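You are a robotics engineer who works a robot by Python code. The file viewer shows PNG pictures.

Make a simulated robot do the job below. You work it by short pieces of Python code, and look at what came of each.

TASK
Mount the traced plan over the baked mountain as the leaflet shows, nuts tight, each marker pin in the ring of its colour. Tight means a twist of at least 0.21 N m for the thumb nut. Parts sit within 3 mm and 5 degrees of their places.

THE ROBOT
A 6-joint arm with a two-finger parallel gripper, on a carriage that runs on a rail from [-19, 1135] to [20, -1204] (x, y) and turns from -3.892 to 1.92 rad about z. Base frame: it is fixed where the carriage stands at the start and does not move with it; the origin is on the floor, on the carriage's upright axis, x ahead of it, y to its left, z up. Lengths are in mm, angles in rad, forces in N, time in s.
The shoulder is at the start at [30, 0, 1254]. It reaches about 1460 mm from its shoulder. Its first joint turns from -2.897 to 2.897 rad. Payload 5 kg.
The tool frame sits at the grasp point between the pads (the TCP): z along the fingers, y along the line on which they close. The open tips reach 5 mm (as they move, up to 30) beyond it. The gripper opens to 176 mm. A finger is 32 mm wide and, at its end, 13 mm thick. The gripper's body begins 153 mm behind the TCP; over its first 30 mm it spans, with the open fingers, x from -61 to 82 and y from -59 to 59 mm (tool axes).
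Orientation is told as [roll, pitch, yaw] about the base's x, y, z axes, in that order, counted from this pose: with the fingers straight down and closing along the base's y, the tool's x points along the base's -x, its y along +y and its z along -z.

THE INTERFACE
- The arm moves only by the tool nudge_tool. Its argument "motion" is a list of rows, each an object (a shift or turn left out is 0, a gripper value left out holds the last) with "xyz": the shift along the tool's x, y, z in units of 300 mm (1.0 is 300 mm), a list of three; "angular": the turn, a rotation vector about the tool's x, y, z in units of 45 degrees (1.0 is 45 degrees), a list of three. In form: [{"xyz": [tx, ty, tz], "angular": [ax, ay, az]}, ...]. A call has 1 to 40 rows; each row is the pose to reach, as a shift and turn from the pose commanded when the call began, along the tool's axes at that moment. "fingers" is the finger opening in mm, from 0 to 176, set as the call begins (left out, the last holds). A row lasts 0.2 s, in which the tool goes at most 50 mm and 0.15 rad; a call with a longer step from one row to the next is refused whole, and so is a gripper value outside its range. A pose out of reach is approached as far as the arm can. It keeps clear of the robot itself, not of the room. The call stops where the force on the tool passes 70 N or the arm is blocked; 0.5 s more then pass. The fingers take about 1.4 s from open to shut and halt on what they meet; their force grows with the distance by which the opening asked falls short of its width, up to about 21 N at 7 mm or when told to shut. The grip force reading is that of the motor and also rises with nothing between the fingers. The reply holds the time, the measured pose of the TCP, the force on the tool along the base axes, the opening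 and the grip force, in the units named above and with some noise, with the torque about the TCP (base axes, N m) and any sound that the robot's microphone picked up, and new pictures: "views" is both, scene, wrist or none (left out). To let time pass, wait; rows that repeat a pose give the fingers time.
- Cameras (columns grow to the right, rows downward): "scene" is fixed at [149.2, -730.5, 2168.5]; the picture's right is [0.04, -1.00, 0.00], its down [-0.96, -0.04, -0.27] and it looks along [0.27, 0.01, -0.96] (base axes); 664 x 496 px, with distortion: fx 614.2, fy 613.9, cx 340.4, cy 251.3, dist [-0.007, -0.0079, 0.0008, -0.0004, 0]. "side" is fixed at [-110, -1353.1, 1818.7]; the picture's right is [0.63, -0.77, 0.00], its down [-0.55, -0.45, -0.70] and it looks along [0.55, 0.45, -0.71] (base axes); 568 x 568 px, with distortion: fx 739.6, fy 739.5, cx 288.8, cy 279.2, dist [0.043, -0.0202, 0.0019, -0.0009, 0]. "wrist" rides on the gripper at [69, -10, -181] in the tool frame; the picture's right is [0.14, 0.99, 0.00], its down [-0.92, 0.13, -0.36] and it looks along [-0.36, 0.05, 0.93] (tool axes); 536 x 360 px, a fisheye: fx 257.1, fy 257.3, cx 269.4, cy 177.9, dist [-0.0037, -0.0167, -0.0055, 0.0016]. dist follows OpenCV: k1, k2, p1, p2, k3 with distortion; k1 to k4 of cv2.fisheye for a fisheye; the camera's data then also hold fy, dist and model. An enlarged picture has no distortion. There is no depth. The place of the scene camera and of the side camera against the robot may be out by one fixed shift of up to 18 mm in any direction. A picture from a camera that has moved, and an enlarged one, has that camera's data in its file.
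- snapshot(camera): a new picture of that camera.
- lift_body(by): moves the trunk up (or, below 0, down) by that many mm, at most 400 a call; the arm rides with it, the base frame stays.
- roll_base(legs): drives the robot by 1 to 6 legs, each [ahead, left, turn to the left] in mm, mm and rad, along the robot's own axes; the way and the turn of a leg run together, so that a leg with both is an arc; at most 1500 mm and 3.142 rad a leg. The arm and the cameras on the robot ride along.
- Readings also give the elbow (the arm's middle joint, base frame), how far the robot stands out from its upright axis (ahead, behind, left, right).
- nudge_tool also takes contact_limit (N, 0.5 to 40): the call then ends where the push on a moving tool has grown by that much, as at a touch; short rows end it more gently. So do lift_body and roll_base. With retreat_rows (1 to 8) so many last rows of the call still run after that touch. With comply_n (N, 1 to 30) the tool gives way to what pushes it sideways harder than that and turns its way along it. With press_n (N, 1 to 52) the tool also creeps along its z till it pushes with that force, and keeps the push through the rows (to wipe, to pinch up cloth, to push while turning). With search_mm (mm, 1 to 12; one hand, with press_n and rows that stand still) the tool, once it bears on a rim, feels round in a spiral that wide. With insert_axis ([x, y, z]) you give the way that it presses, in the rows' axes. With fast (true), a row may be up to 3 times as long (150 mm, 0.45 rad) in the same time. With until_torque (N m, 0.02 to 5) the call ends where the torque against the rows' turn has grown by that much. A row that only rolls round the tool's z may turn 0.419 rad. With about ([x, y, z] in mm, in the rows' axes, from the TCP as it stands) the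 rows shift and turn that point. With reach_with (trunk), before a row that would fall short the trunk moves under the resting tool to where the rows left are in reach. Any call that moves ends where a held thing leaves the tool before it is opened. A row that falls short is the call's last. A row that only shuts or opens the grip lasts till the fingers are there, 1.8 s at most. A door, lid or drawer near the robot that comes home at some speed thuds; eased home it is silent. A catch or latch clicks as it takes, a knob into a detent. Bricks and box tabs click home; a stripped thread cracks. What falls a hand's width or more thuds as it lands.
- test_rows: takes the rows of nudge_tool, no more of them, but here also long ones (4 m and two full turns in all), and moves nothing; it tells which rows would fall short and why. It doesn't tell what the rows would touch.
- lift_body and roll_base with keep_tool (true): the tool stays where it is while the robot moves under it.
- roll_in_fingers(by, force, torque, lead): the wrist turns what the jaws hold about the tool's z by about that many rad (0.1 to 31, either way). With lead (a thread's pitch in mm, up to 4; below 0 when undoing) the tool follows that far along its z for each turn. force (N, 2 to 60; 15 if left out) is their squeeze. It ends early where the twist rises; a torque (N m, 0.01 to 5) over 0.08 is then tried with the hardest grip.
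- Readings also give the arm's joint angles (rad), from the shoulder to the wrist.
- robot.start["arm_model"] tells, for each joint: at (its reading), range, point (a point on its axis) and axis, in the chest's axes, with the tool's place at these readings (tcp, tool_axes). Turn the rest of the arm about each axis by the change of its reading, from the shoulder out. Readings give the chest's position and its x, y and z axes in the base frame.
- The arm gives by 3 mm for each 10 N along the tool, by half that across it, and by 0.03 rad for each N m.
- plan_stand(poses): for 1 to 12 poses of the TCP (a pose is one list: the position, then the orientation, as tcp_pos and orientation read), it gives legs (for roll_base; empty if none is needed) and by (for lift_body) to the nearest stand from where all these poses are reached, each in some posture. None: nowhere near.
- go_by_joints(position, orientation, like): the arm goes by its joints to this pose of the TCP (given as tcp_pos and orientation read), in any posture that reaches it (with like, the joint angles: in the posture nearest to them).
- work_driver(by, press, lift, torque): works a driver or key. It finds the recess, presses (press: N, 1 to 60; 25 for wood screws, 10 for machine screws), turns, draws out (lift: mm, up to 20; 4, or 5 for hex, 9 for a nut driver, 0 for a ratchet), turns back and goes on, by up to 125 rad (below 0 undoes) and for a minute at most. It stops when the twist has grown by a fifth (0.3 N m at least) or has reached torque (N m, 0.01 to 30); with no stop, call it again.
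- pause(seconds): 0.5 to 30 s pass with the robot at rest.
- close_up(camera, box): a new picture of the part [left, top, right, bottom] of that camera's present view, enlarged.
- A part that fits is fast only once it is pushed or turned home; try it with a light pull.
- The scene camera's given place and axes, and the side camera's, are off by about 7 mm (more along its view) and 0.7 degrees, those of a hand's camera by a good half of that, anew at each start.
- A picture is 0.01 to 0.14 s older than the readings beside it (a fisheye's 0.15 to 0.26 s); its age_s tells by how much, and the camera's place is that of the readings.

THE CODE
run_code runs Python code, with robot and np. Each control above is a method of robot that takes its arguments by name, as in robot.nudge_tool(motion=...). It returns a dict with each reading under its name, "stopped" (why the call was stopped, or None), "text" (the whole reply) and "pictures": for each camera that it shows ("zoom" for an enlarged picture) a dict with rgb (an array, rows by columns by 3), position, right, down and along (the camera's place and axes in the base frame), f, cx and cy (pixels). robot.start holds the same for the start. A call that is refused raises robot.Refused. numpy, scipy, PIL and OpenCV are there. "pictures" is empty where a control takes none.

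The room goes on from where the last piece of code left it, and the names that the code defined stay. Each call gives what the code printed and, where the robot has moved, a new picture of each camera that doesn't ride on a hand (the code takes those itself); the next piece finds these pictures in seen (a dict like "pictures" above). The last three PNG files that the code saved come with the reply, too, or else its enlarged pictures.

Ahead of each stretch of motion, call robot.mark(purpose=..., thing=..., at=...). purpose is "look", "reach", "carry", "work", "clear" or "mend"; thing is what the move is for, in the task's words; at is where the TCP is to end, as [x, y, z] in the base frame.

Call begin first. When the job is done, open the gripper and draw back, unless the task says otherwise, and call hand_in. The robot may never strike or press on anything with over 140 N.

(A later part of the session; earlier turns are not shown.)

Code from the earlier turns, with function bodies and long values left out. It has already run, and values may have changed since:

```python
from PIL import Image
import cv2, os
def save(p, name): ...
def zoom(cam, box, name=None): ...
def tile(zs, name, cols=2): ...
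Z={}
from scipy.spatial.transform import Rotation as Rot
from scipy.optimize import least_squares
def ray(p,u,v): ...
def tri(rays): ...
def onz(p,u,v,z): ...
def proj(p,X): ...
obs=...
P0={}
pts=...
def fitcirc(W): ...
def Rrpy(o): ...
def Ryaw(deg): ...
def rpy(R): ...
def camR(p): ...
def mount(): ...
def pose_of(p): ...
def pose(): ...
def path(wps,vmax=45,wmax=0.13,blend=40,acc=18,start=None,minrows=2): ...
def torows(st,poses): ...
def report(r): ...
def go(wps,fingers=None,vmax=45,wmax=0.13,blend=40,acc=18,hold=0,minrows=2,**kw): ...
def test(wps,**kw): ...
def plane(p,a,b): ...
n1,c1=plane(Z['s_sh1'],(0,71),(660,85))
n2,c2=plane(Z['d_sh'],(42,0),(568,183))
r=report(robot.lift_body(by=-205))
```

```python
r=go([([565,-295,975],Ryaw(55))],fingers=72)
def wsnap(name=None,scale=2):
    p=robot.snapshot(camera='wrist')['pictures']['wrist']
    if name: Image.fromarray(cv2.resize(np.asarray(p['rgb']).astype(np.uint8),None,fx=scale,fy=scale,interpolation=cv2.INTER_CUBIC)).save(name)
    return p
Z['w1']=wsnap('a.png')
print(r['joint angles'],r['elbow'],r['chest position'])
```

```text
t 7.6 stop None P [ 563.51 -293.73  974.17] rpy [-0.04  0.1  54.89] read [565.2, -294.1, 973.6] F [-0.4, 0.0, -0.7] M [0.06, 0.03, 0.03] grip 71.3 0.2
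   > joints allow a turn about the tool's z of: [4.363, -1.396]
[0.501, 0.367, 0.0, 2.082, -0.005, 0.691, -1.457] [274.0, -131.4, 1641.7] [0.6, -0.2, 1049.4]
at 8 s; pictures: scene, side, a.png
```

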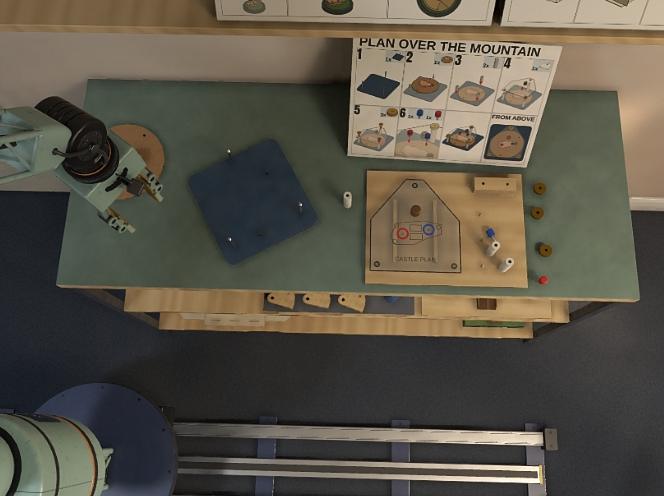

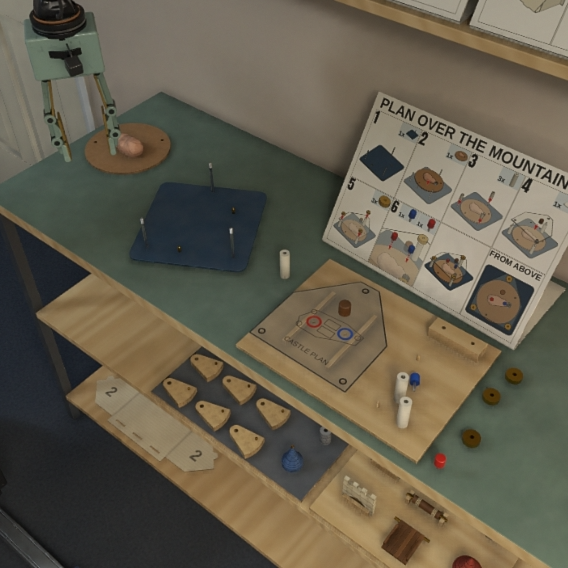

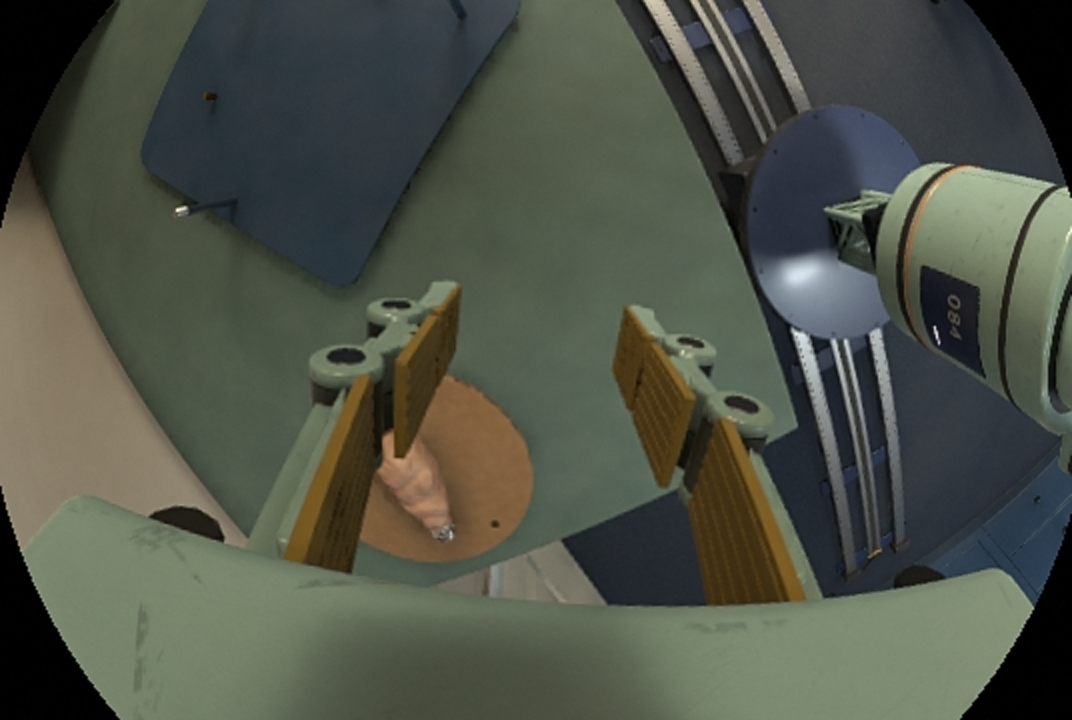

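```python
CAM={c:dict(robot.start['pictures'][c]) for c in ('scene','side')}
print({k:v for k,v in CAM['scene'].items() if k!='rgb'})
SZ={'scene':(664,496),'side':(568,568),'wrist':(536,360)}
def zat(cam,X,half,key=None):
    p=CAM[cam] if cam!='wrist' else wsnap()
    u,v=proj(p,X)[0]; h=half*p['f']/np.linalg.norm(np.array(X)-p['position'])
    W_,H_=SZ[cam]; hx=h*(4/3 if cam=='scene' else 1)
    u=np.clip(u,hx,W_-hx); v=np.clip(v,h,H_-h)
    z=zoom(cam,[int(round(u-hx)),int(round(v-h)),int(round(u+hx)),int(round(v+h))]); z['cam']=cam
    if key: Z[key]=z
    return z
for k in Z: Z[k]['cam']={'s':'scene','d':'side','w':'wrist'}[k[0]]
POSE={'1':pose()}
P,R=pose(); tip=P+R@[0,0,10]
tile([zat('scene',tip,70,'s_f1'),zat('side',tip,70,'d_f1'),zat('wrist',tip,55,'w_f1'),zat('scene',P+[0,0,300],130,'s_wr1')],'a.png')
tile([zat('wrist',P0['rodA_top']-[0,0,30],40,'w1_A'),zat('wrist',P0['peg1'],30,'w1_p1'),zat('wrist',P0['m_h1'],50,'w1_h1'),zat('wrist',P0['rodB_bot'],40,'w1_B')],'b.png')
```

```text
{'position': array([ 149.2, -730.5, 2168.5]), 'right': array([ 0.04, -1.  ,  0.  ]), 'down': array([-0.96, -0.04, -0.27]), 'along': array([ 0.27,  0.01, -0.96]), 'f': 614.2, 'cx': 340.4, 'cy': 251.3, 'fy': 613.9, 'dist': array([-0.01, -0.01,  0.  , -0.  ,  0.  ]), 'model': 'radial', 'age_s': 0.029}
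at 8 s; pictures: a.png, b.png
```

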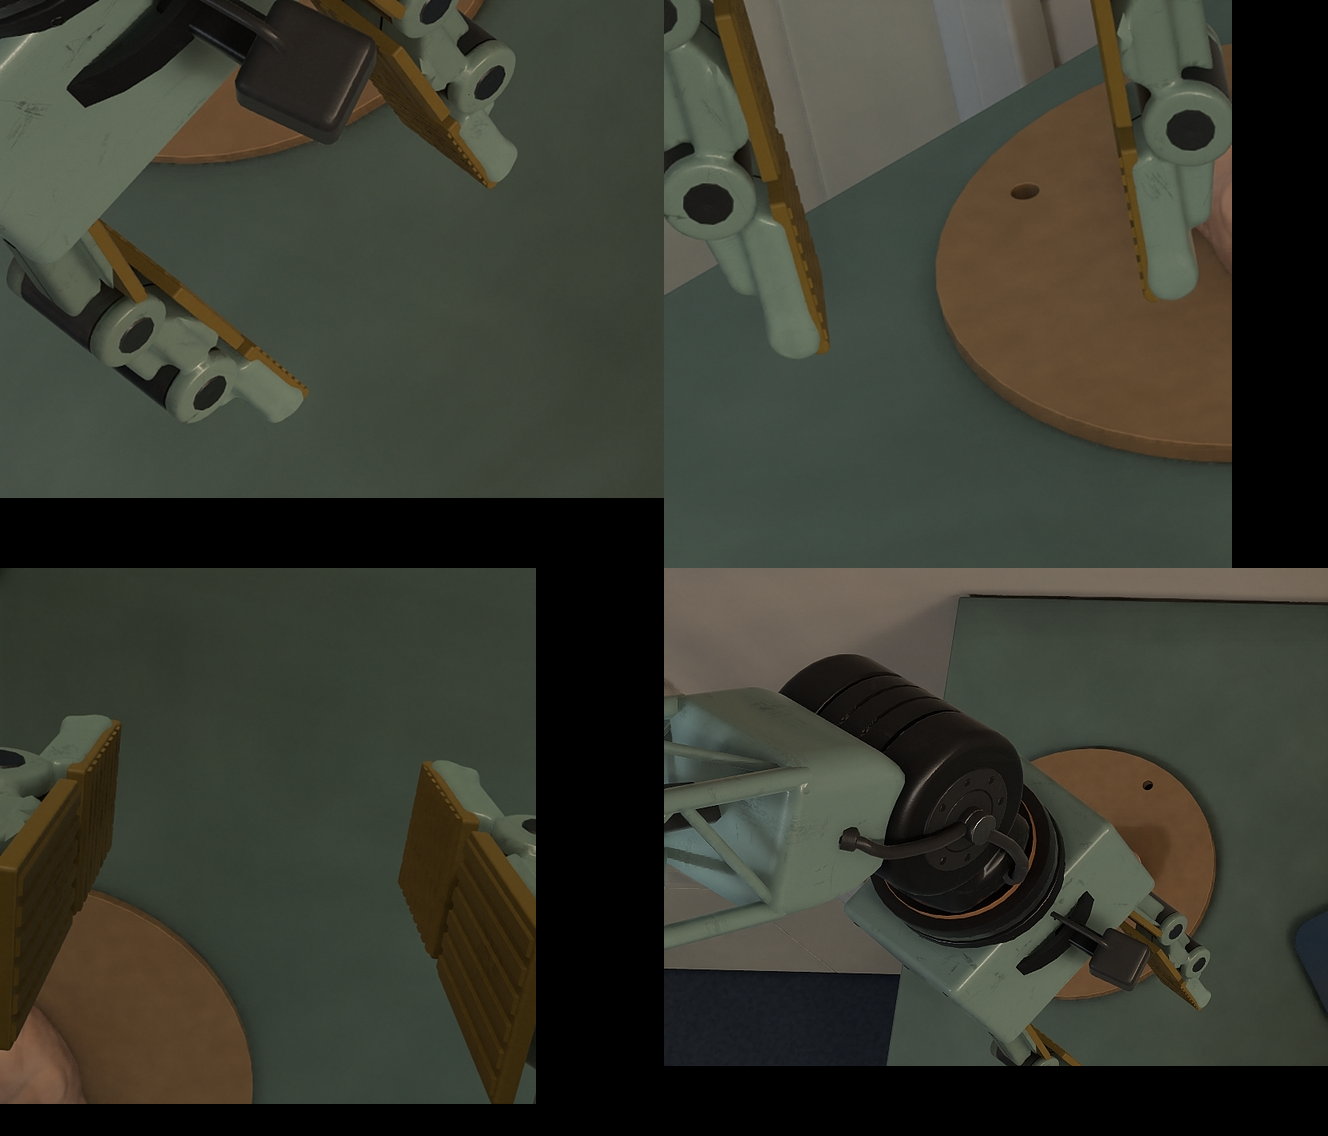

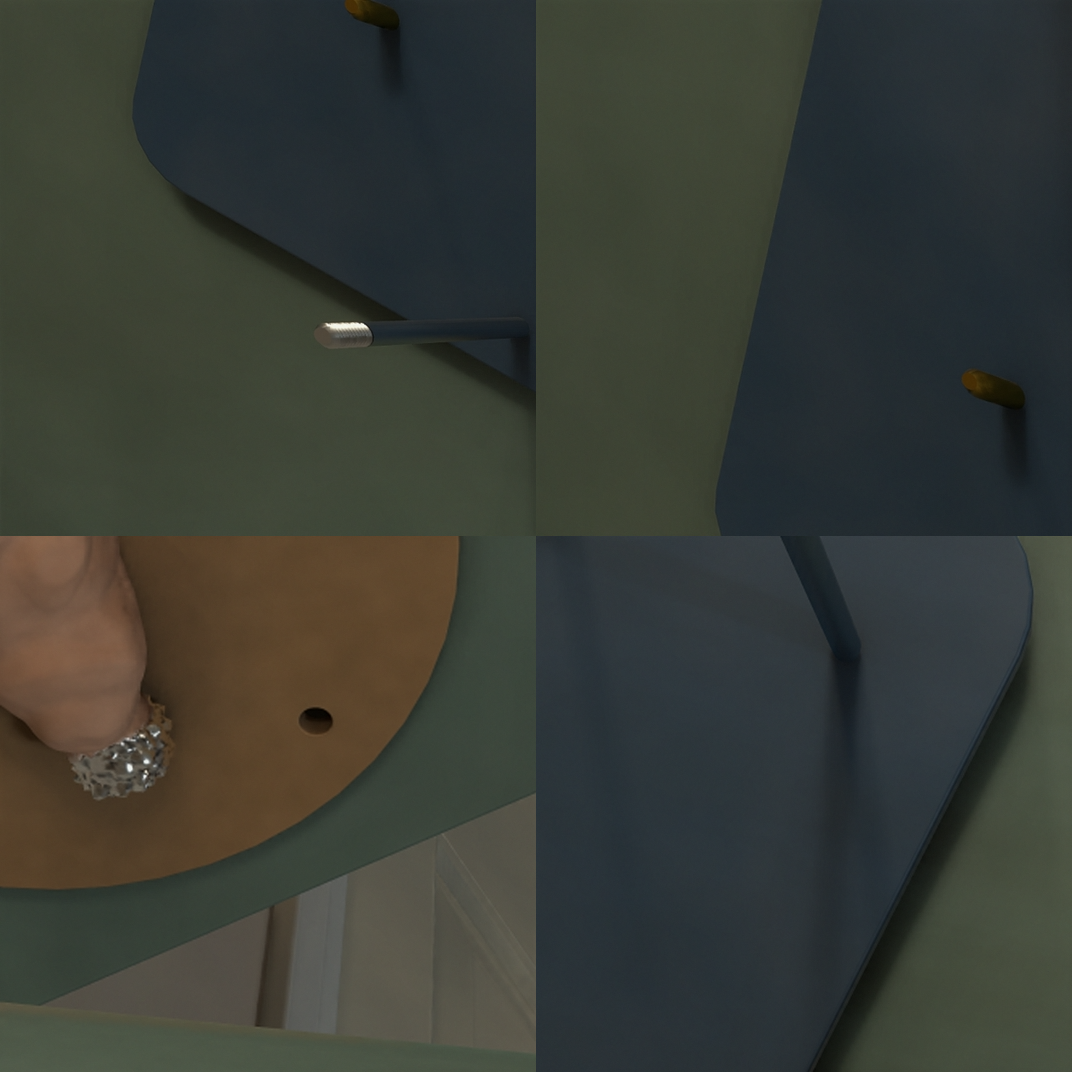

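```python
OBS={k:[list(x) for x in v] for k,v in obs.items()}
OBS['rodA_top'].append(['w1_A',321,335.5]); OBS['rodA_bot'].append(['w1_A',519,326]); OBS['peg1'].append(['w1_p1',970-536,379]); OBS['m_h1'].append(['w1_h1',316,721-536]); OBS['rodB_bot'].append(['w1_B',848-536,649])
for k in ('rodA_bot','rodB_bot','rodC_bot'):
    for o in OBS[k]: o.append(3.0)
# points fixed to the tool: name -> (pose key, nominal in tool frame, sigma), observations
TOBS={'tipL1':(('1',[16,-35.65,25],[1,0.5,10]),[['s_f1',490,187],['d_f1',1147-664,301],['w_f1',121,723-568]]),
      'tipR1':(('1',[16,35.65,25],[1,0.5,10]),[['s_f1',309,393],['d_f1',826-664,353],['w_f1',422,763-568]])}
CORR={c:np.zeros(6) for c in ('scene','side','wrist')}
def corr(p,C=None):
    C=CORR if C is None else C
    c=C[p.get('cam','wrist')]; Rc=camR(p); R2=Rc@Rot.from_rotvec(c[3:]/1000).as_matrix()
    q={k:v for k,v in p.items()}; q['position']=np.array(p['position'])+Rc@c[:3]; q['right'],q['down'],q['along']=R2.T
    return q
PT=dict(P0)
SAMEZ=[['m_h1','m_h2'],['rodA_top','rodB_top','rodC_top'],['rodA_bot','rodB_bot','rodC_bot'],['peg1','peg2'],['pA','pB','pC','pred','pblue'],['sp2','sp3'],['nut1','nut2','nut3'],['blk1','blk2'],['tray_c1','tray_c2','tray_c3','tray_c4']]
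PRI={}
def bundle(verbose=True):
    names=list(OBS); tn=list(TOBS)
    for k in names:
        if k not in PT: PT[k]=tri([ray(corr(Z[o[0]]),o[1],o[2]) for o in OBS[k]])[0]
    x0=np.r_[CORR['scene'],CORR['side'],CORR['wrist'],np.ravel([PT[k] for k in names]),np.ravel([TOBS[k][0][1] for k in tn])]
    L=[]
    for i,k in enumerate(names):
        for o in OBS[k]: L.append((k,i,o,None))
    for i,k in enumerate(tn):
        for o in TOBS[k][1]: L.append((k,len(names)+i,o,POSE[TOBS[k][0][0]]))
    ci=np.array([['scene','side','wrist'].index(Z[o[0]]['cam']) for _,_,o,_ in L]); pi=np.array([i for _,i,_,_ in L])
    Rc=np.array([camR(Z[o[0]]) for _,_,o,_ in L]); Pc=np.array([Z[o[0]]['position'] for _,_,o,_ in L])
    dc=np.array([camR(Z[o[0]]).T@ray(Z[o[0]],o[1],o[2])[1] for _,_,o,_ in L])
    sg=np.array([np.hypot((o[3] if len(o)>3 else 1.0)/Z[o[0]]['f'],0.0005 if Z[o[0]]['cam']=='wrist' else 0.0001) for _,_,o,_ in L])
    Rt=np.array([np.eye(3) if t is None else t[1] for *_,t in L]); Pt=np.array([np.zeros(3) if t is None else t[0] for *_,t in L])
    def res(x,full=False):
        C=x[:18].reshape(3,6); X=x[18:].reshape(-1,3)
        dR=Rot.from_rotvec(C[:,3:]/1000).as_matrix()
        Xw=np.einsum('nij,nj->ni',Rt,X[pi])+Pt
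        v=np.einsum('nji,nj->ni',Rc,Xw-Pc)-C[ci,:3]; v=np.einsum('nji,nj->ni',dR[ci],v)
        n=np.linalg.norm(v,axis=1,keepdims=True); e=v/n-dc
        if full: return np.linalg.norm(e*n,axis=1)
        out=[(e/sg[:,None]).ravel(),C[0]/[12,12,15,10,10,10],C[1]/[12,12,15,10,10,10],C[2]/[3,3,4,6,6,6]]
        for g in SAMEZ:
            zz=np.array([X[names.index(k),2] for k in g if k in names]); out.append((zz-zz.mean())/0.15)
        for i,k in enumerate(tn): out.append((X[len(names)+i]-TOBS[k][0][1])/TOBS[k][0][2])
        for k,(v_,s_) in PRI.items(): out.append((X[names.index(k)]-v_)/s_)
        return np.concatenate(out)
    s=least_squares(res,x0,loss='soft_l1',f_scale=2.0); x=s.x
    cov=np.linalg.inv(s.jac.T@s.jac); sd=np.sqrt(np.diag(cov))
    for i,c in enumerate(('scene','side','wrist')): CORR[c]=x[6*i:6*i+6]; print(c,CORR[c],'+-',sd[6*i:6*i+6])
    X=x[18:].reshape(-1,3); e=res(x,True); SD=sd[18:].reshape(-1,3)
    for i,k in enumerate(names+tn):
        PT[k]=X[i]
        if verbose is True or (verbose and k in verbose): print(k,X[i],'sd',SD[i],'res',e[pi==i])
bundle()
```

```text
scene [-3.33 -2.23 23.6  -5.14 -3.34  1.64] +- [5.87 4.97 9.68 3.7  4.04 4.34]
side [-1.73  6.17 20.81 -4.36 -5.15 -0.94] +- [ 6.09  5.45 11.32  3.02  3.6   3.81]
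wrist [-1.21 -0.83 -6.35 -5.69  7.32  4.59] +- [1.06 1.62 3.81 3.61 4.01 4.46]
m_h1 [ 693.07 -120.75  823.47] sd [1.88 2.25 5.06] res [0.06 0.3  0.18]
m_h2 [ 794.41 -230.3   823.46] sd [2.46 1.94 5.06] res [0.15 0.18]
rodA_top [ 730.06 -449.96  899.85] sd [1.75 1.57 4.46] res [0.91 0.82 0.38]
rodB_top [ 526.86 -470.19  899.85] sd [1.11 1.55 4.46] res [0.15 0.2 ]
rodC_top [ 611.51 -616.32  899.84] sd [1.7  2.56 4.46] res [0.11 0.12]
rodA_bot [ 734.86 -449.69  816.28] sd [2.77 2.08 5.75] res [2.55 6.78 2.72]
rodB_bot [ 577.28 -388.58  816.22] sd [1.41 1.69 5.76] res [88.45 57.53  2.2 ]
rodC_bot [ 614.68 -612.86  816.27] sd [2.69 3.33 5.76] res [2.78 3.38]
peg1 [ 706.36 -529.86  839.4 ] sd [1.8  2.09 4.65] res [0.39 0.43 0.16]
peg2 [ 558.04 -526.62  839.41] sd [1.3  1.96 4.65] res [0.01 0.01]
sp1 [ 641.82 -718.05  875.13] sd [2.25 3.38 4.76] res [0.23 0.21]
pA [ 684.69 -869.67  841.66] sd [2.96 4.61 4.81] res [0.22 0.23]
pB [ 496.83 -787.7   841.67] sd [2.36 3.88 4.81] res [0.15 0.15]
pC [ 499.16 -956.95  841.67] sd [3.06 5.21 4.81] res [0.15 0.12]
pred [ 569.2  -843.41  841.67] sd [2.58 4.33 4.81] res [0.1 0.1]
pblue [ 580.84 -900.98  841.67] sd [2.83 4.79 4.81] res [0.08 0.07]
knob [ 620.39 -870.4   862.38] sd [2.81 4.55 4.87] res [0.19 0.15]
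sp2 [  538.51 -1039.8    882.87] sd [3.41 5.87 4.83] res [0.17 0.13]
sp3 [  503.17 -1068.39   882.86] sd [3.53 6.1  4.83] res [0.19 0.12]
nut1 [  695.55 -1158.47   829.32] sd [4.2  6.98 5.07] res [0.18 0.14]
nut2 [  635.6  -1150.03   829.33] sd [4.   6.87 5.07] res [0.12 0.09]
nut3 [  547.59 -1164.33   829.34] sd [3.95 6.95 5.07] res [0.29 0.21]
red [  475.37 -1150.26   848.82] sd [3.9  6.79 4.94] res [0.05 0.03]
blk1 [  694.48 -1023.74   846.39] sd [3.61 5.85 4.99] res [0.06 0.05]
blk2 [  695.22 -1078.55   846.39] sd [3.84 6.3  4.99] res [0.07 0.05]
tray_c1 [  730.18 -1117.72   823.74] sd [4.15 6.67 4.92] res [0.33 0.3 ]
tray_c2 [  462.29 -1120.97   823.74] sd [3.8  6.58 4.92] res [0.5  0.31]
tray_c3 [ 724.88 -760.21  823.73] sd [2.74 3.83 4.91] res [0.28 0.24]
tray_c4 [ 457.   -764.17  823.71] sd [2.36 3.72 4.91] res [0.46 0.49]
tipL1 [ 15.86 -36.23  29.96] sd [0.74 0.52 4.29] res [0.38 0.26 0.29]
tipR1 [16.03 36.3  30.21] sd [0.74 0.54 4.29] res [0.22 0.43 0.26]
at 8 s; pictures: none, as the robot has not moved
```

```python
OBS['rodB_bot'][2][2]=649-536
bundle()
def shelf():
    n1,c1=plane(corr(Z['s_sh1']),(0,71),(660,85)); n2,c2=plane(corr(Z['d_sh']),(42,0),(568,183))
    return [np.linalg.solve(np.array([n1,n2,[0,1,0]]),[c1,c2,y]) for y in (-200,-450,-1160)]
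print(shelf())
P,R=pose(); Wc=P+[0,0,333]; ax=np.array([np.sin(0.501),np.cos(0.501),0]); fw=np.array([np.cos(0.501),-np.sin(0.501),0])
im=np.ascontiguousarray(Z['s_wr1']['rgb']).astype(np.uint8).copy(); c=corr(Z['s_wr1'])
t=np.linspace(0,2*np.pi,60)[:,None]
for off,rad,col in ((-50,40,(255,0,0)),(50,40,(0,255,0))):
    uv=proj(c,Wc+ax*off+rad*(np.cos(t)*fw+np.sin(t)*[0,0,1])); cv2.polylines(im,[uv.astype(np.int32)],True,col,1)
fa=np.array([274.0,-131.4,1641.7])-Wc; el=np.pi/2-0.691; fd=-fw*np.cos(el)+np.array([0,0,np.sin(el)]); up=fw*np.sin(el)+np.array([0,0,np.cos(el)])
for s in (40,90):
    uv=proj(c,[Wc+fd*s+ax*a*38+up*b*38 for a,b in ((1,1),(1,-1),(-1,-1),(-1,1))]); cv2.polylines(im,[uv.astype(np.int32)],True,(255,255,0),1)
Image.fromarray(cv2.resize(im,None,fx=1.6,fy=1.6)).save('a.png')
```

```text
scene [-3.1  -1.05 23.   -4.03 -3.33  1.08] +- [5.86 4.91 9.66 3.64 4.03 4.28]
side [-2.75  6.53 20.96 -3.56 -4.25 -2.47] +- [ 6.01  5.43 11.28  2.99  3.54  3.78]
wrist [-0.74 -0.89 -6.44 -6.35  5.32  3.78] +- [1.03 1.63 3.82 3.59 3.84 4.38]
m_h1 [ 693.26 -120.73  823.77] sd [1.86 2.25 5.06] res [0.11 0.23 0.09]
m_h2 [ 794.68 -230.15  823.76] sd [2.45 1.93 5.05] res [0.11 0.11]
rodA_top [ 730.14 -449.93  900.45] sd [1.75 1.56 4.46] res [0.86 0.79 0.37]
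rodB_top [ 526.83 -470.46  900.46] sd [1.1  1.55 4.46] res [0.11 0.15]
rodC_top [ 611.62 -616.42  900.45] sd [1.68 2.56 4.46] res [0.04 0.04]
rodA_bot [ 730.26 -449.55  826.41] sd [2.2  1.86 4.85] res [0.3  0.81 0.36]
rodB_bot [ 526.63 -469.75  826.41] sd [1.28 1.7  4.85] res [0.44 0.62 0.06]
rodC_bot [ 610.68 -616.27  826.41] sd [2.32 2.98 4.85] res [0.47 0.41]
peg1 [ 706.59 -529.85  839.98] sd [1.79 2.08 4.65] res [0.26 0.46 0.16]
peg2 [ 558.17 -526.84  839.98] sd [1.29 1.96 4.65] res [0.03 0.04]
sp1 [ 641.82 -718.23  876.19] sd [2.23 3.38 4.75] res [0.22 0.19]
pA [ 684.81 -869.75  842.85] sd [2.93 4.6  4.8 ] res [0.17 0.18]
pB [ 496.87 -788.    842.86] sd [2.33 3.87 4.8 ] res [0.13 0.12]
pC [ 499.32 -957.11  842.86] sd [3.02 5.21 4.8 ] res [0.16 0.13]
pred [ 569.28 -843.6   842.86] sd [2.55 4.32 4.8 ] res [0.1 0.1]
pblue [ 580.96 -901.12  842.85] sd [2.8  4.78 4.8 ] res [0.07 0.05]
knob [ 620.42 -870.53  863.63] sd [2.78 4.55 4.87] res [0.21 0.16]
sp2 [  538.58 -1039.86   884.22] sd [3.37 5.86 4.82] res [0.15 0.12]
sp3 [  503.26 -1068.45   884.22] sd [3.49 6.09 4.82] res [0.17 0.11]
nut1 [  695.68 -1158.37   830.95] sd [4.15 6.96 5.07] res [0.16 0.12]
nut2 [  635.71 -1149.97   830.96] sd [3.96 6.85 5.06] res [0.13 0.1 ]
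nut3 [  547.72 -1164.3    830.96] sd [3.9  6.94 5.06] res [0.28 0.2 ]
red [  475.55 -1150.28   850.25] sd [3.85 6.78 4.93] res [0.06 0.03]
blk1 [  694.49 -1023.74   847.98] sd [3.57 5.84 4.99] res [0.06 0.04]
blk2 [  695.28 -1078.5    847.98] sd [3.8  6.29 4.99] res [0.06 0.04]
tray_c1 [  730.48 -1117.65   825.06] sd [4.11 6.65 4.92] res [0.46 0.42]
tray_c2 [  462.55 -1121.03   825.05] sd [3.75 6.56 4.91] res [0.5 0.3]
tray_c3 [ 724.9  -760.36  825.04] sd [2.72 3.82 4.91] res [0.27 0.24]
tray_c4 [ 457.03 -764.56  825.02] sd [2.33 3.72 4.91] res [0.54 0.62]
tipL1 [ 15.85 -36.24  29.73] sd [0.74 0.53 4.3 ] res [0.37 0.27 0.31]
tipR1 [16.02 36.28 30.13] sd [0.74 0.54 4.3 ] res [0.26 0.41 0.26]
[array([ 721.77, -200.  , 1324.75]), array([ 726.13, -450.  , 1323.95]), array([  738.54, -1160.  ,  1321.66])]
at 8 s; pictures: a.png
```

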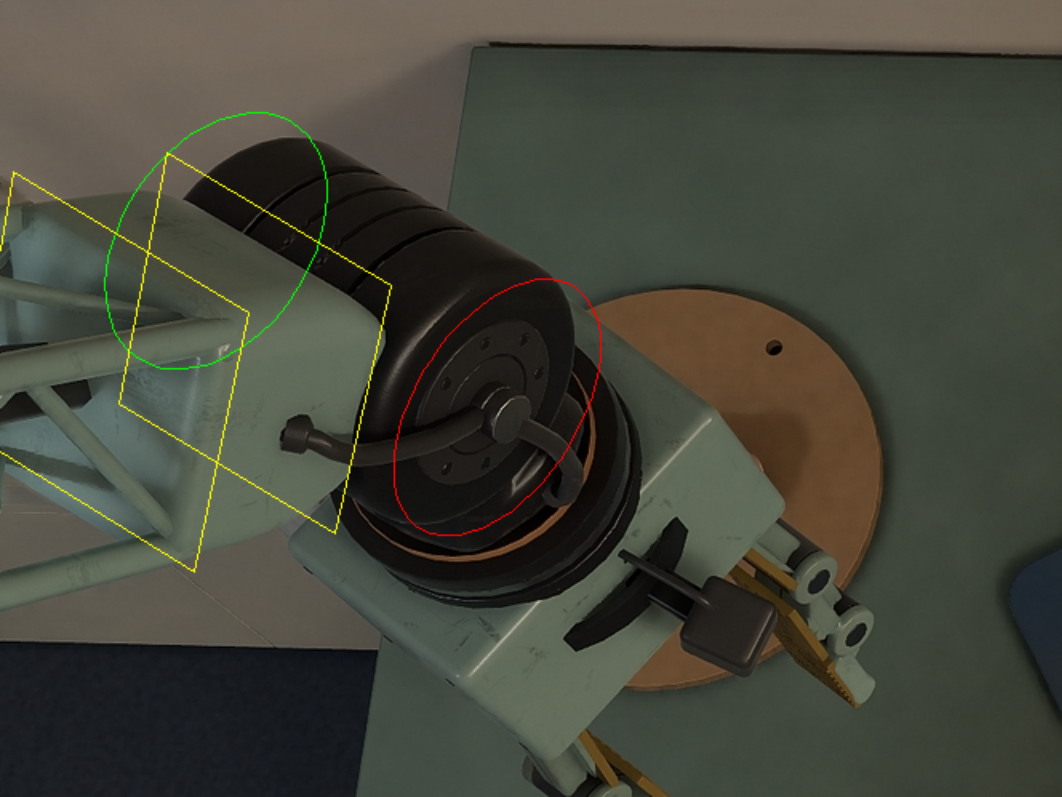

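```python
CHEST=np.array([0.5,-0.2,1049.4])
def armpts(P,R,chest=None):
    chest=CHEST if chest is None else np.array(chest)
    S=chest+[30,0,0]; W=np.array(P)-333*R[:,2]; d=W-S; h=np.hypot(*d[:2]); fw=np.r_[d[:2]/h,0]; ax=np.array([-fw[1],fw[0],0]); D=np.linalg.norm(d)
    ca=(472.6**2+D**2-651.2**2)/(2*472.6*D)
    if ca>1: return None,None
    el=np.arccos(ca)-np.arctan2(d[2],h)+np.radians(5.5)
    fd=-fw*np.cos(el)+np.array([0,0,np.sin(el)]); up=fw*np.sin(el)+np.array([0,0,np.cos(el)])
    pts=[W+ax*a+40*(np.cos(t)*fw+np.sin(t)*np.array([0,0,1])) for a in (-42,0,42) for t in np.linspace(0,2*np.pi,36)]
    pts+=[W+fd*s+ax*a*38+up*b*38 for s in np.arange(38,330,6) for a in (-1,0,1) for b in (-1,1)]
    return np.array(pts),np.degrees(el)
def clear(P,R,chest=None):
    pts,el=armpts(P,R,chest)
    if pts is None: return None
    sh=np.array(shelf()); xs=np.interp(-pts[:,1],-sh[:,1],sh[:,0]); zs=np.interp(-pts[:,1],-sh[:,1],sh[:,2])
    dx=xs-pts[:,0]; dz=zs-pts[:,2]
    d=np.where((dx<0)&(dz<0),np.maximum(dx,dz),np.hypot(np.maximum(dx,0),np.maximum(dz,0)))
    return round(float(d.min()),1),round(float(el),1)
for P in ([722,-197,858],[722,-197,880],[722,-197,900],[712,-285,885],[700,-240,900],[660,-300,930],[640,-350,950],[625,-510,960]): print(P,clear(P,Ryaw(85)))
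for y in (0,150,250,300,-450,-900,-1050,-1150,-1200):
    print(y,[clear([730,-450,z],Ryaw(0),[-y*0.0167,y,1040]) for z in (922,934)])
c=corr(Z['s_m']); d=corr(Z['d_m'])
W=np.array([onz(c,u,v,PT['m_h1'][2]) for u,v in pts]); print(fitcirc(W))
for u,v in [(240,203),(280,199),(320,198),(360,199),(400,206),(435,250)]: print((u,v),onz(c,u,v,842))
for u,v in [(410,310),(370,317),(330,314),(290,298),(250,284),(210,263)]: print((u,v),onz(c,u,v,828))
```

```text
[722, -197, 858] (28.3, 55.3)
[722, -197, 880] (19.6, 53.2)
[722, -197, 900] (10.6, 51.2)
[712, -285, 885] (24.1, 51.2)
[700, -240, 900] (25.2, 51.8)
[660, -300, 930] (37.7, 49.8)
[640, -350, 950] (39.3, 47.3)
[625, -510, 960] (49.2, 40.7)
0 [(-1.5, 39.5), (-7.5, 38.5)]
150 [(1.4, 31.2), (-3.9, 30.1)]
250 [(7.6, 23.3), (-1.2, 22.3)]
300 [(12.4, 18.1), (2.7, 17.0)]
-450 [(3.0, 49.9), (-1.3, 48.7)]
-900 [(-1.4, 40.6), (-8.1, 39.5)]
-1050 [(0.1, 32.7), (-4.9, 31.6)]
-1150 [(5.5, 25.4), (-1.7, 24.3)]
-1200 [(9.6, 20.7), (0.1, 19.6)]
(array([ 727.67, -190.1 ]), np.float64(93.91140636289974), np.float64(0.7673496374740966))
(240, 203) [ 740.58 -162.42  842.  ]
(280, 199) [ 742.89 -177.69  842.  ]
(320, 198) [ 743.93 -193.14  842.  ]
(360, 199) [ 744.14 -208.71  842.  ]
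(400, 206) [ 741.83 -224.61  842.  ]
(435, 250) [ 723.98 -240.57  842.  ]
(410, 310) [ 704.53 -228.91  828.  ]
(370, 317) [ 700.98 -213.77  828.  ]
(330, 314) [ 701.6  -198.07  828.  ]
(290, 298) [ 707.64 -181.59  828.  ]
(250, 284) [ 712.87 -165.19  828.  ]
(210, 263) [ 721.04 -148.32  828.  ]
at 8 s; pictures: none, as the robot has not moved
```

```python
print([clear(np.array([565,-295,975])*(1-s)+s*np.array([712,-245,890]),Ryaw(80)) for s in np.linspace(0,1,6)])
r=go([([712,-245,890],Ryaw(88))],vmax=35)
POSE['2']=pose(); Z['w2']=wsnap('a.png'); Z['w2']['cam']='wrist'
tile([zat('wrist',PT['m_h1'],30,'w2_h1'),zat('wrist',PT['m_h2'],30,'w2_h2'),zat('wrist',[725,-195,840],70,'w2_m'),zat('side',[715,-225,860],90,'d2_m')],'b.png')
print(r['chest position'])
```

```text
[(103.8, 50.1), (78.6, 50.9), (58.4, 51.4), (47.0, 51.8), (34.4, 51.9), (21.6, 51.8)]
t 9.5 stop None P [ 711.93 -243.58  890.76] rpy [ 0.15 -0.03 87.94] read [712.9, -243.1, 889.6] F [0.3, 0.2, 0.7] M [0.04, -0.05, -0.01] grip 71.3 0.0
   > joints allow a turn about the tool's z of: [4.887, -1.047]
[0.3, -0.1, 1049.4]
at 9 s; pictures: scene, side, a.png, b.png
```

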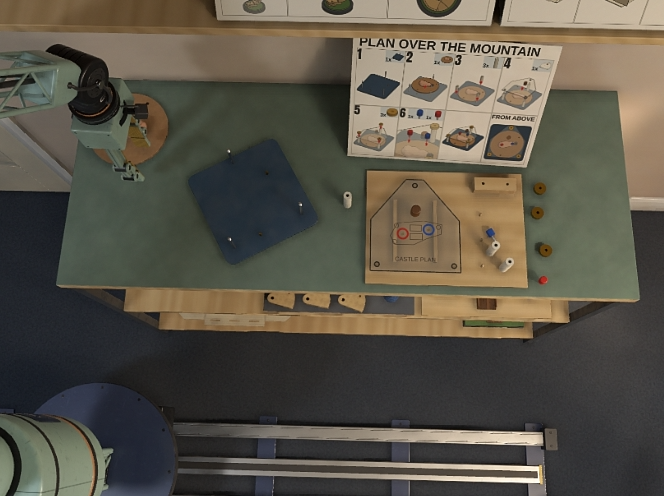

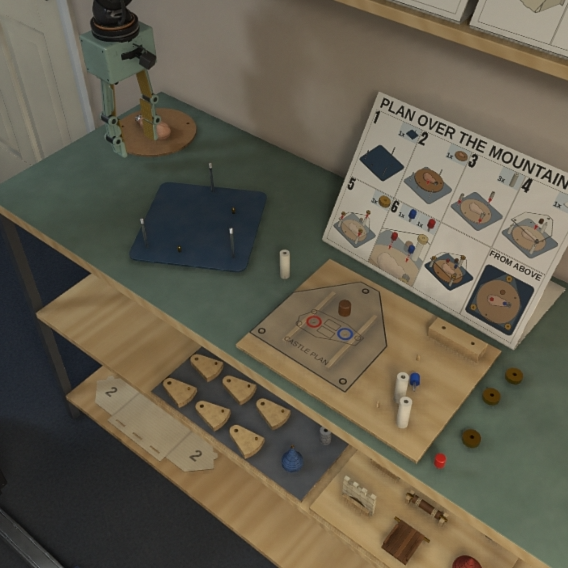

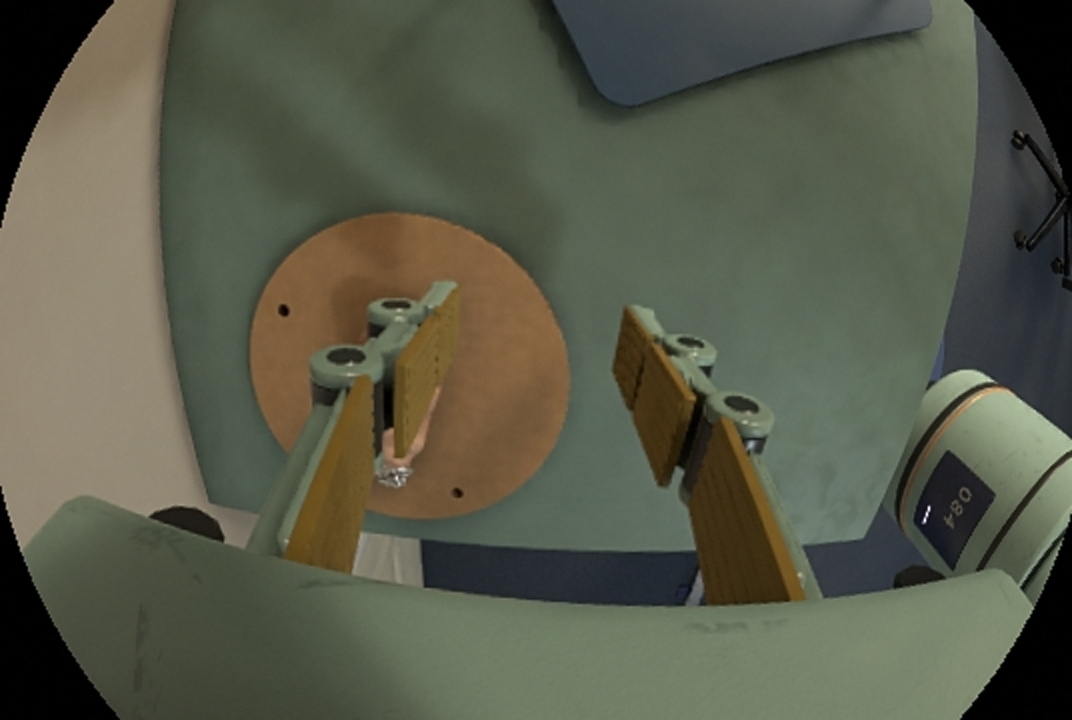

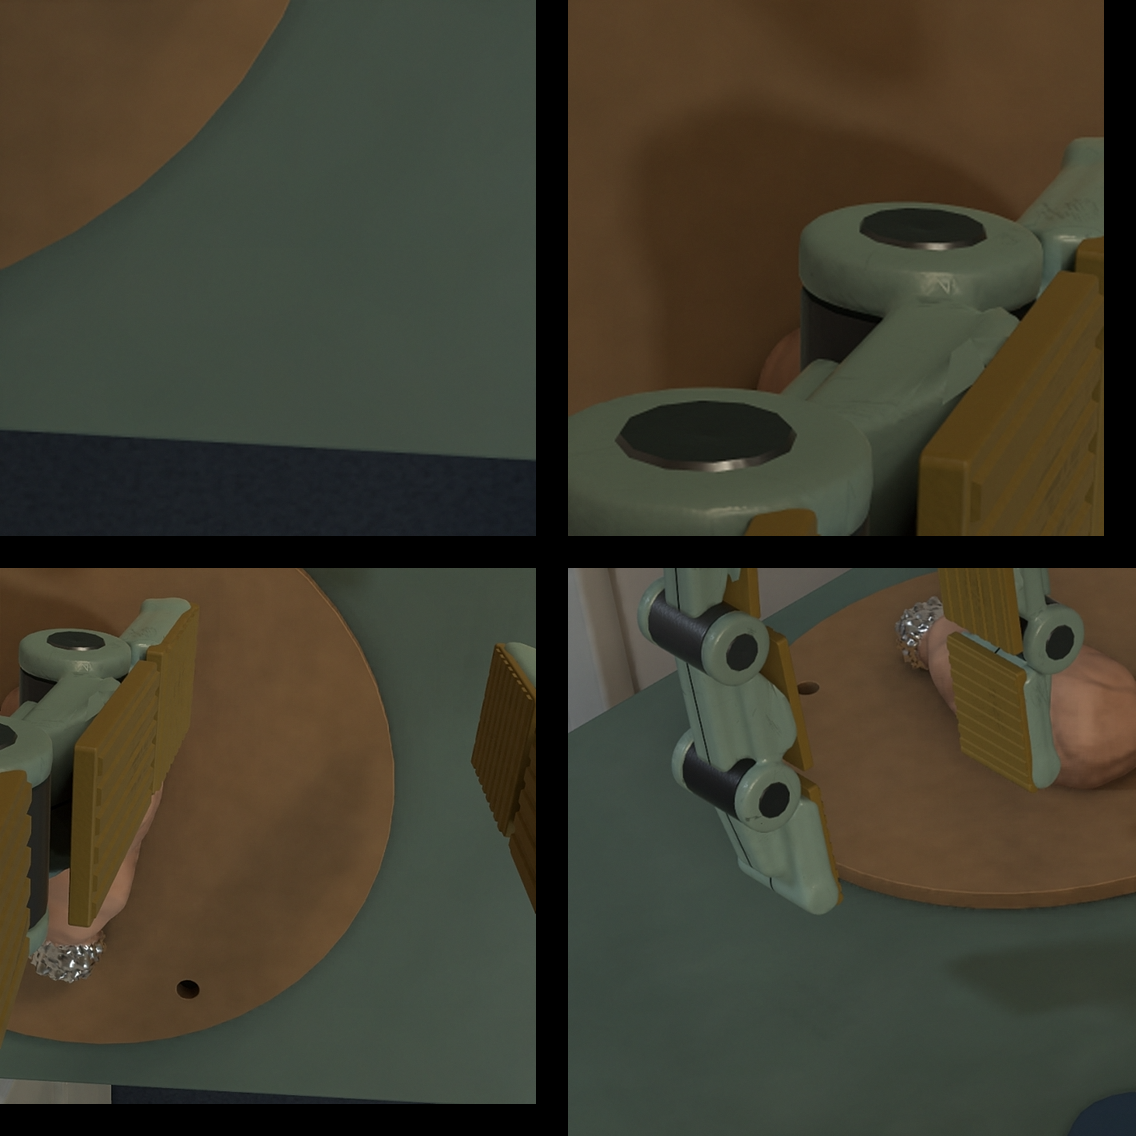

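```python
h1=onz(corr(Z['w2']),229,246.5,824); h2=onz(corr(Z['w2']),142,155,824); print(h1,h2,np.linalg.norm(h1-h2))
mc=(h1+h2)/2+[-16,-15,10]
tile([zat('wrist',h1,30,'w2_h1'),zat('wrist',h2,30,'w2_h2'),zat('side',mc,115,'d2_m'),zat('scene',mc,105,'s2_m')],'a.png')
P,R=pose(); tip=P+R@[0,0,20]
tile([zat('scene',tip,70,'s_f2'),zat('side',tip+[30,0,0],75,'d_f2')],'b.png')
```

```text
[ 748.98 -121.88  824.  ] [ 852.69 -230.07  824.  ] 149.87284335351185
at 9 s; pictures: a.png, b.png
```

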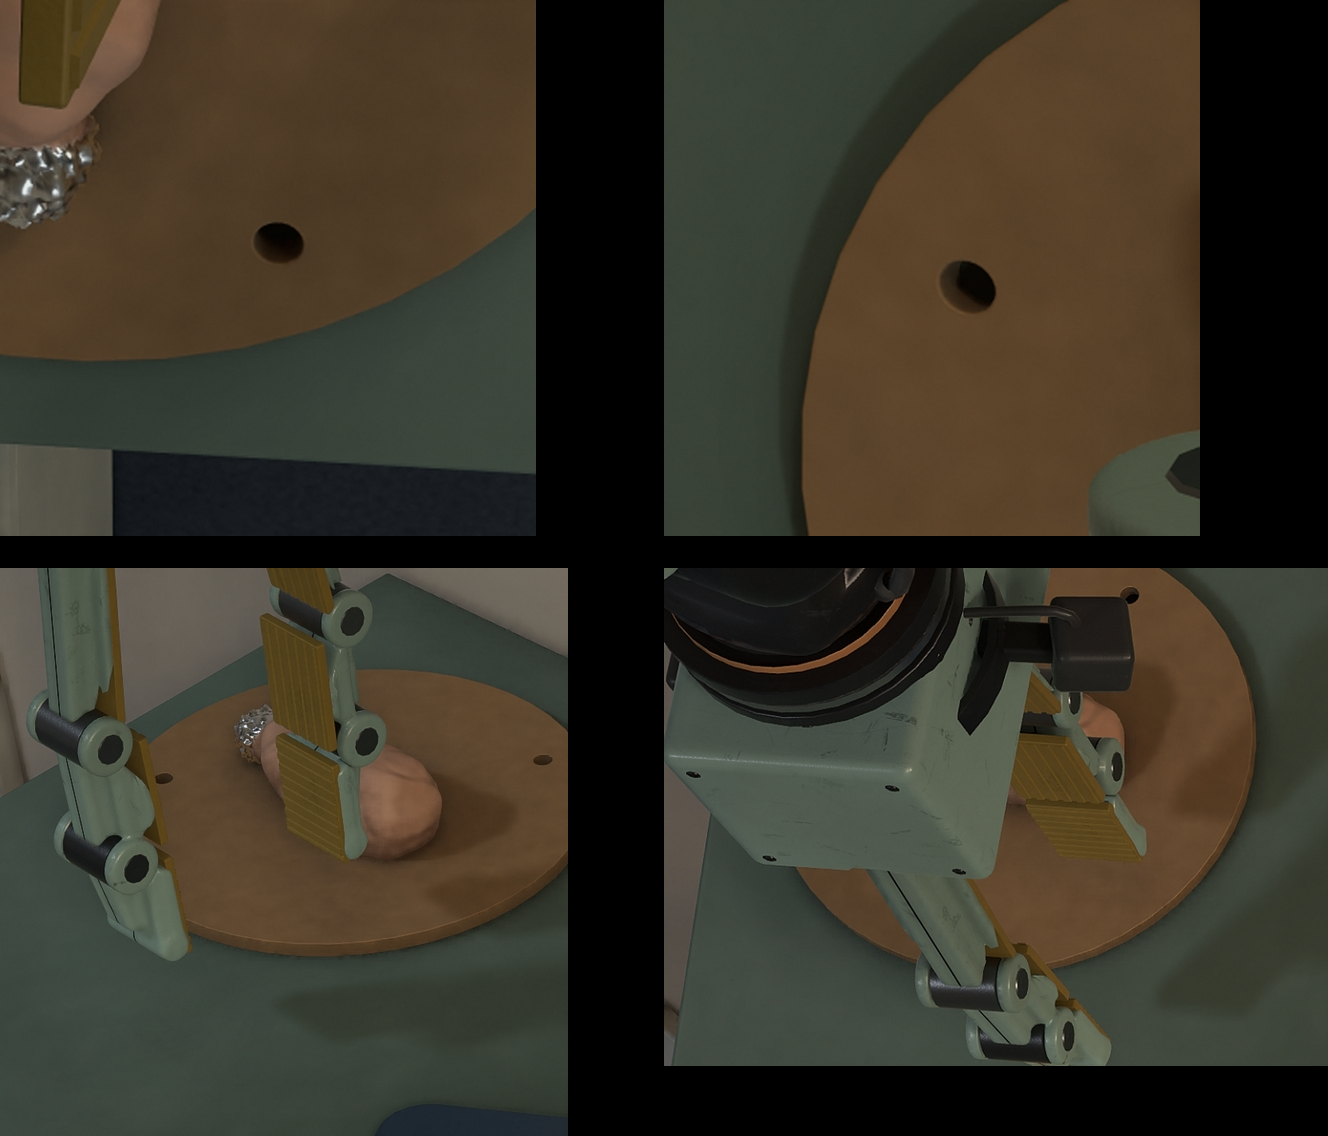

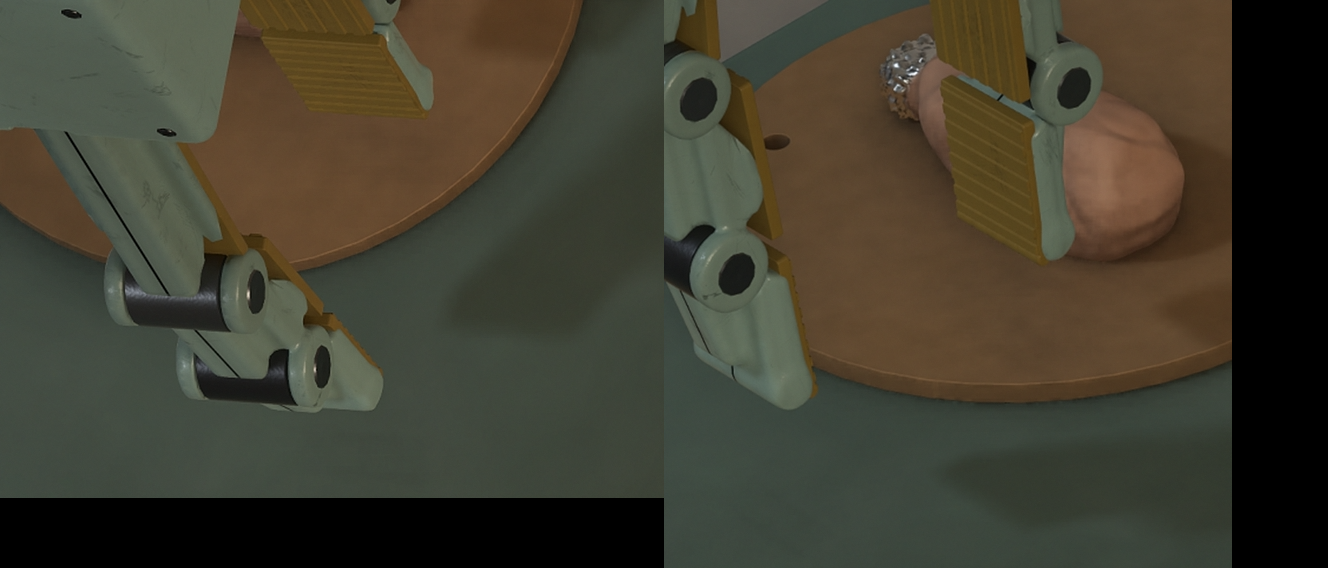

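```python
OBS['m2_h1']=[['w2_h1',278.5,243],['d2_m',163.5,778.5-568]]
OBS['m2_h2']=[['w2_h2',968-664,287.5],['d2_m',542.5,760-568],['s2_m',1129.5-664,595.5-568]]
SAMEZ[0]+=['m2_h1','m2_h2']
TOBS['tipL2']=(('2',[16,-35.65,27],[1,0.5,3]),[['s_f2',427,117],['d_f2',1042-664,264]])
TOBS['tipL2b']=(('2',[-16,-35.65,27],[1,0.5,3]),[['s_f2',308,110],['d_f2',957-664,217]])
for k in ('tipL1','tipR1'): TOBS[k][0][1][2]=27; TOBS[k][0][2][2]=3
print(mount())
bundle(['m_h1','m_h2','m2_h1','m2_h2','rodA_top','peg1','peg2','tipL1','tipR1','tipL2','tipL2b']); print(shelf())
sil={'s_m':[(198,230),(205,212),(240,203),(280,199),(320,198),(360,199),(385,200),(400,206),(412,218),(428,226),(436,245),(434,278),(424,302),(405,313),(370,318),(330,314),(305,308),(288,298),(250,285),(225,272),(205,258)],
     'd_m':[(193,225),(196,203),(210,190),(228,187),(262,200),(290,211),(306,220),(325,225),(350,240),(368,258),(377,280),(375,308),(360,330),(335,341),(315,340),(280,330),(245,310),(228,288),(205,258)]}
from matplotlib.path import Path as MPath
```

```text
(array([  70.2 ,   -9.67, -181.35]), array([[ 0.14, -0.92, -0.36],
       [ 0.99,  0.13,  0.05],
       [-0.  , -0.36,  0.93]]))
scene [-17.41 -38.73 103.49 -23.83  -9.68 -19.41] +- [ 5.14  5.44 12.07  4.3   3.65  4.09]
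side [  8.57 -27.63 119.19 -14.39 -28.4  -11.85] +- [ 6.81  5.35 13.83  3.23  3.61  3.64]
wrist [-8.58 -0.03  0.83  6.29 31.56 -4.65] +- [1.53 1.22 2.58 3.92 5.15 4.34]
m_h1 [ 678.29 -135.33  836.31] sd [1.51 1.6  2.08] res [0.61 1.28 0.68]
m_h2 [ 773.58 -236.21  836.29] sd [1.91 1.13 2.08] res [0.63 1.64]
rodA_top [ 720.66 -441.44  906.63] sd [1.75 1.67 1.92] res [1.19 1.83 0.64]
peg1 [ 698.96 -516.77  850.47] sd [1.76 2.33 2.12] res [1.06 0.45 0.19]
peg2 [ 561.5  -515.77  850.46] sd [1.47 2.31 2.12] res [0.11 0.1 ]
m2_h1 [ 746.87 -137.27  836.43] sd [1.   1.68 2.08] res [0.3  3.66]
m2_h2 [ 843.51 -234.2   836.37] sd [1.76 0.98 2.08] res [0.76 5.08 6.97]
tipL1 [ 16.81 -36.76  27.3 ] sd [0.78 0.83 1.54] res [0.27 0.3  0.41]
tipR1 [17.87 31.79 27.37] sd [0.83 1.08 1.56] res [0.62 0.18 0.1 ]
tipL2 [ 17.33 -23.04  25.68] sd [0.9  1.57 1.71] res [0.65 0.45]
tipL2b [-13.03 -22.15  26.18] sd [1.15 1.61 1.75] res [0.85 0.56]
[array([ 718.33, -200.  , 1297.98]), array([ 728.13, -450.  , 1297.01]), array([  755.95, -1160.  ,  1294.24])]
Traceback (most recent call last):
  File "code18", line 12, in <module>
    from matplotlib.path import Path as MPath
ModuleNotFoundError: No module named 'matplotlib'
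at 9 s; pictures: none, as the robot has not moved
```

```python
zb=PT['m_h1'][2]
G=np.stack(np.meshgrid(np.arange(680,770,1.),np.arange(-260,-140,1.),np.arange(zb,zb+70,1.),indexing='ij'),-1)
ok=np.ones(G.shape[:3],bool)
for k,poly in sil.items():
    m=np.zeros(Z[k]['rgb'].shape[:2],np.uint8); cv2.fillPoly(m,[np.array(poly,np.int32)],1)
    uv=np.round(proj(corr(Z[k]),G.reshape(-1,3))).astype(int); uv[:,0]=np.clip(uv[:,0],0,m.shape[1]-1); uv[:,1]=np.clip(uv[:,1],0,m.shape[0]-1)
    ok&=m[uv[:,1],uv[:,0]].reshape(ok.shape)>0
for j in range(15,115,10):
    s=ok[:,j]; 
    if s.any(): print(G[0,j,0,1],'top',G[:,j][s][:,2].max()-zb,[(h,(int(G[:,j,h,0][s[:,h]].min()),int(G[:,j,h,0][s[:,h]].max()))) for h in (0,10,20,30,40,50) if s[:,h].any()])
tile([zoom('scene',[403,68,450,103]),zoom('scene',[395,125,445,162]),zoom('side',[405,160,455,205]),Z['w1_h1']],'a.png')
```

```text
-245.0 top 67.0 [(10, (701, 701)), (20, (687, 714)), (30, (681, 712)), (40, (680, 706)), (50, (680, 697))]
-235.0 top 65.0 [(0, (693, 722)), (10, (687, 723)), (20, (682, 720)), (30, (680, 714)), (40, (680, 706)), (50, (680, 695))]
-225.0 top 64.0 [(0, (690, 730)), (10, (685, 728)), (20, (681, 722)), (30, (680, 714)), (40, (680, 704)), (50, (680, 694))]
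-215.0 top 59.0 [(0, (689, 734)), (10, (685, 730)), (20, (682, 722)), (30, (680, 712)), (40, (680, 703)), (50, (680, 692))]
-205.0 top 51.0 [(0, (689, 734)), (10, (686, 730)), (20, (683, 721)), (30, (681, 711)), (40, (680, 701)), (50, (680, 689))]
-195.0 top 43.0 [(0, (692, 733)), (10, (690, 729)), (20, (687, 720)), (30, (685, 710)), (40, (684, 700))]
-185.0 top 35.0 [(0, (696, 732)), (10, (693, 728)), (20, (690, 719)), (30, (690, 708))]
-175.0 top 27.0 [(0, (699, 731)), (10, (696, 726)), (20, (696, 717))]
-165.0 top 20.0 [(0, (703, 729)), (10, (702, 724)), (20, (711, 711))]
-155.0 top 6.0 [(0, (711, 726))]
at 9 s; pictures: a.png
```

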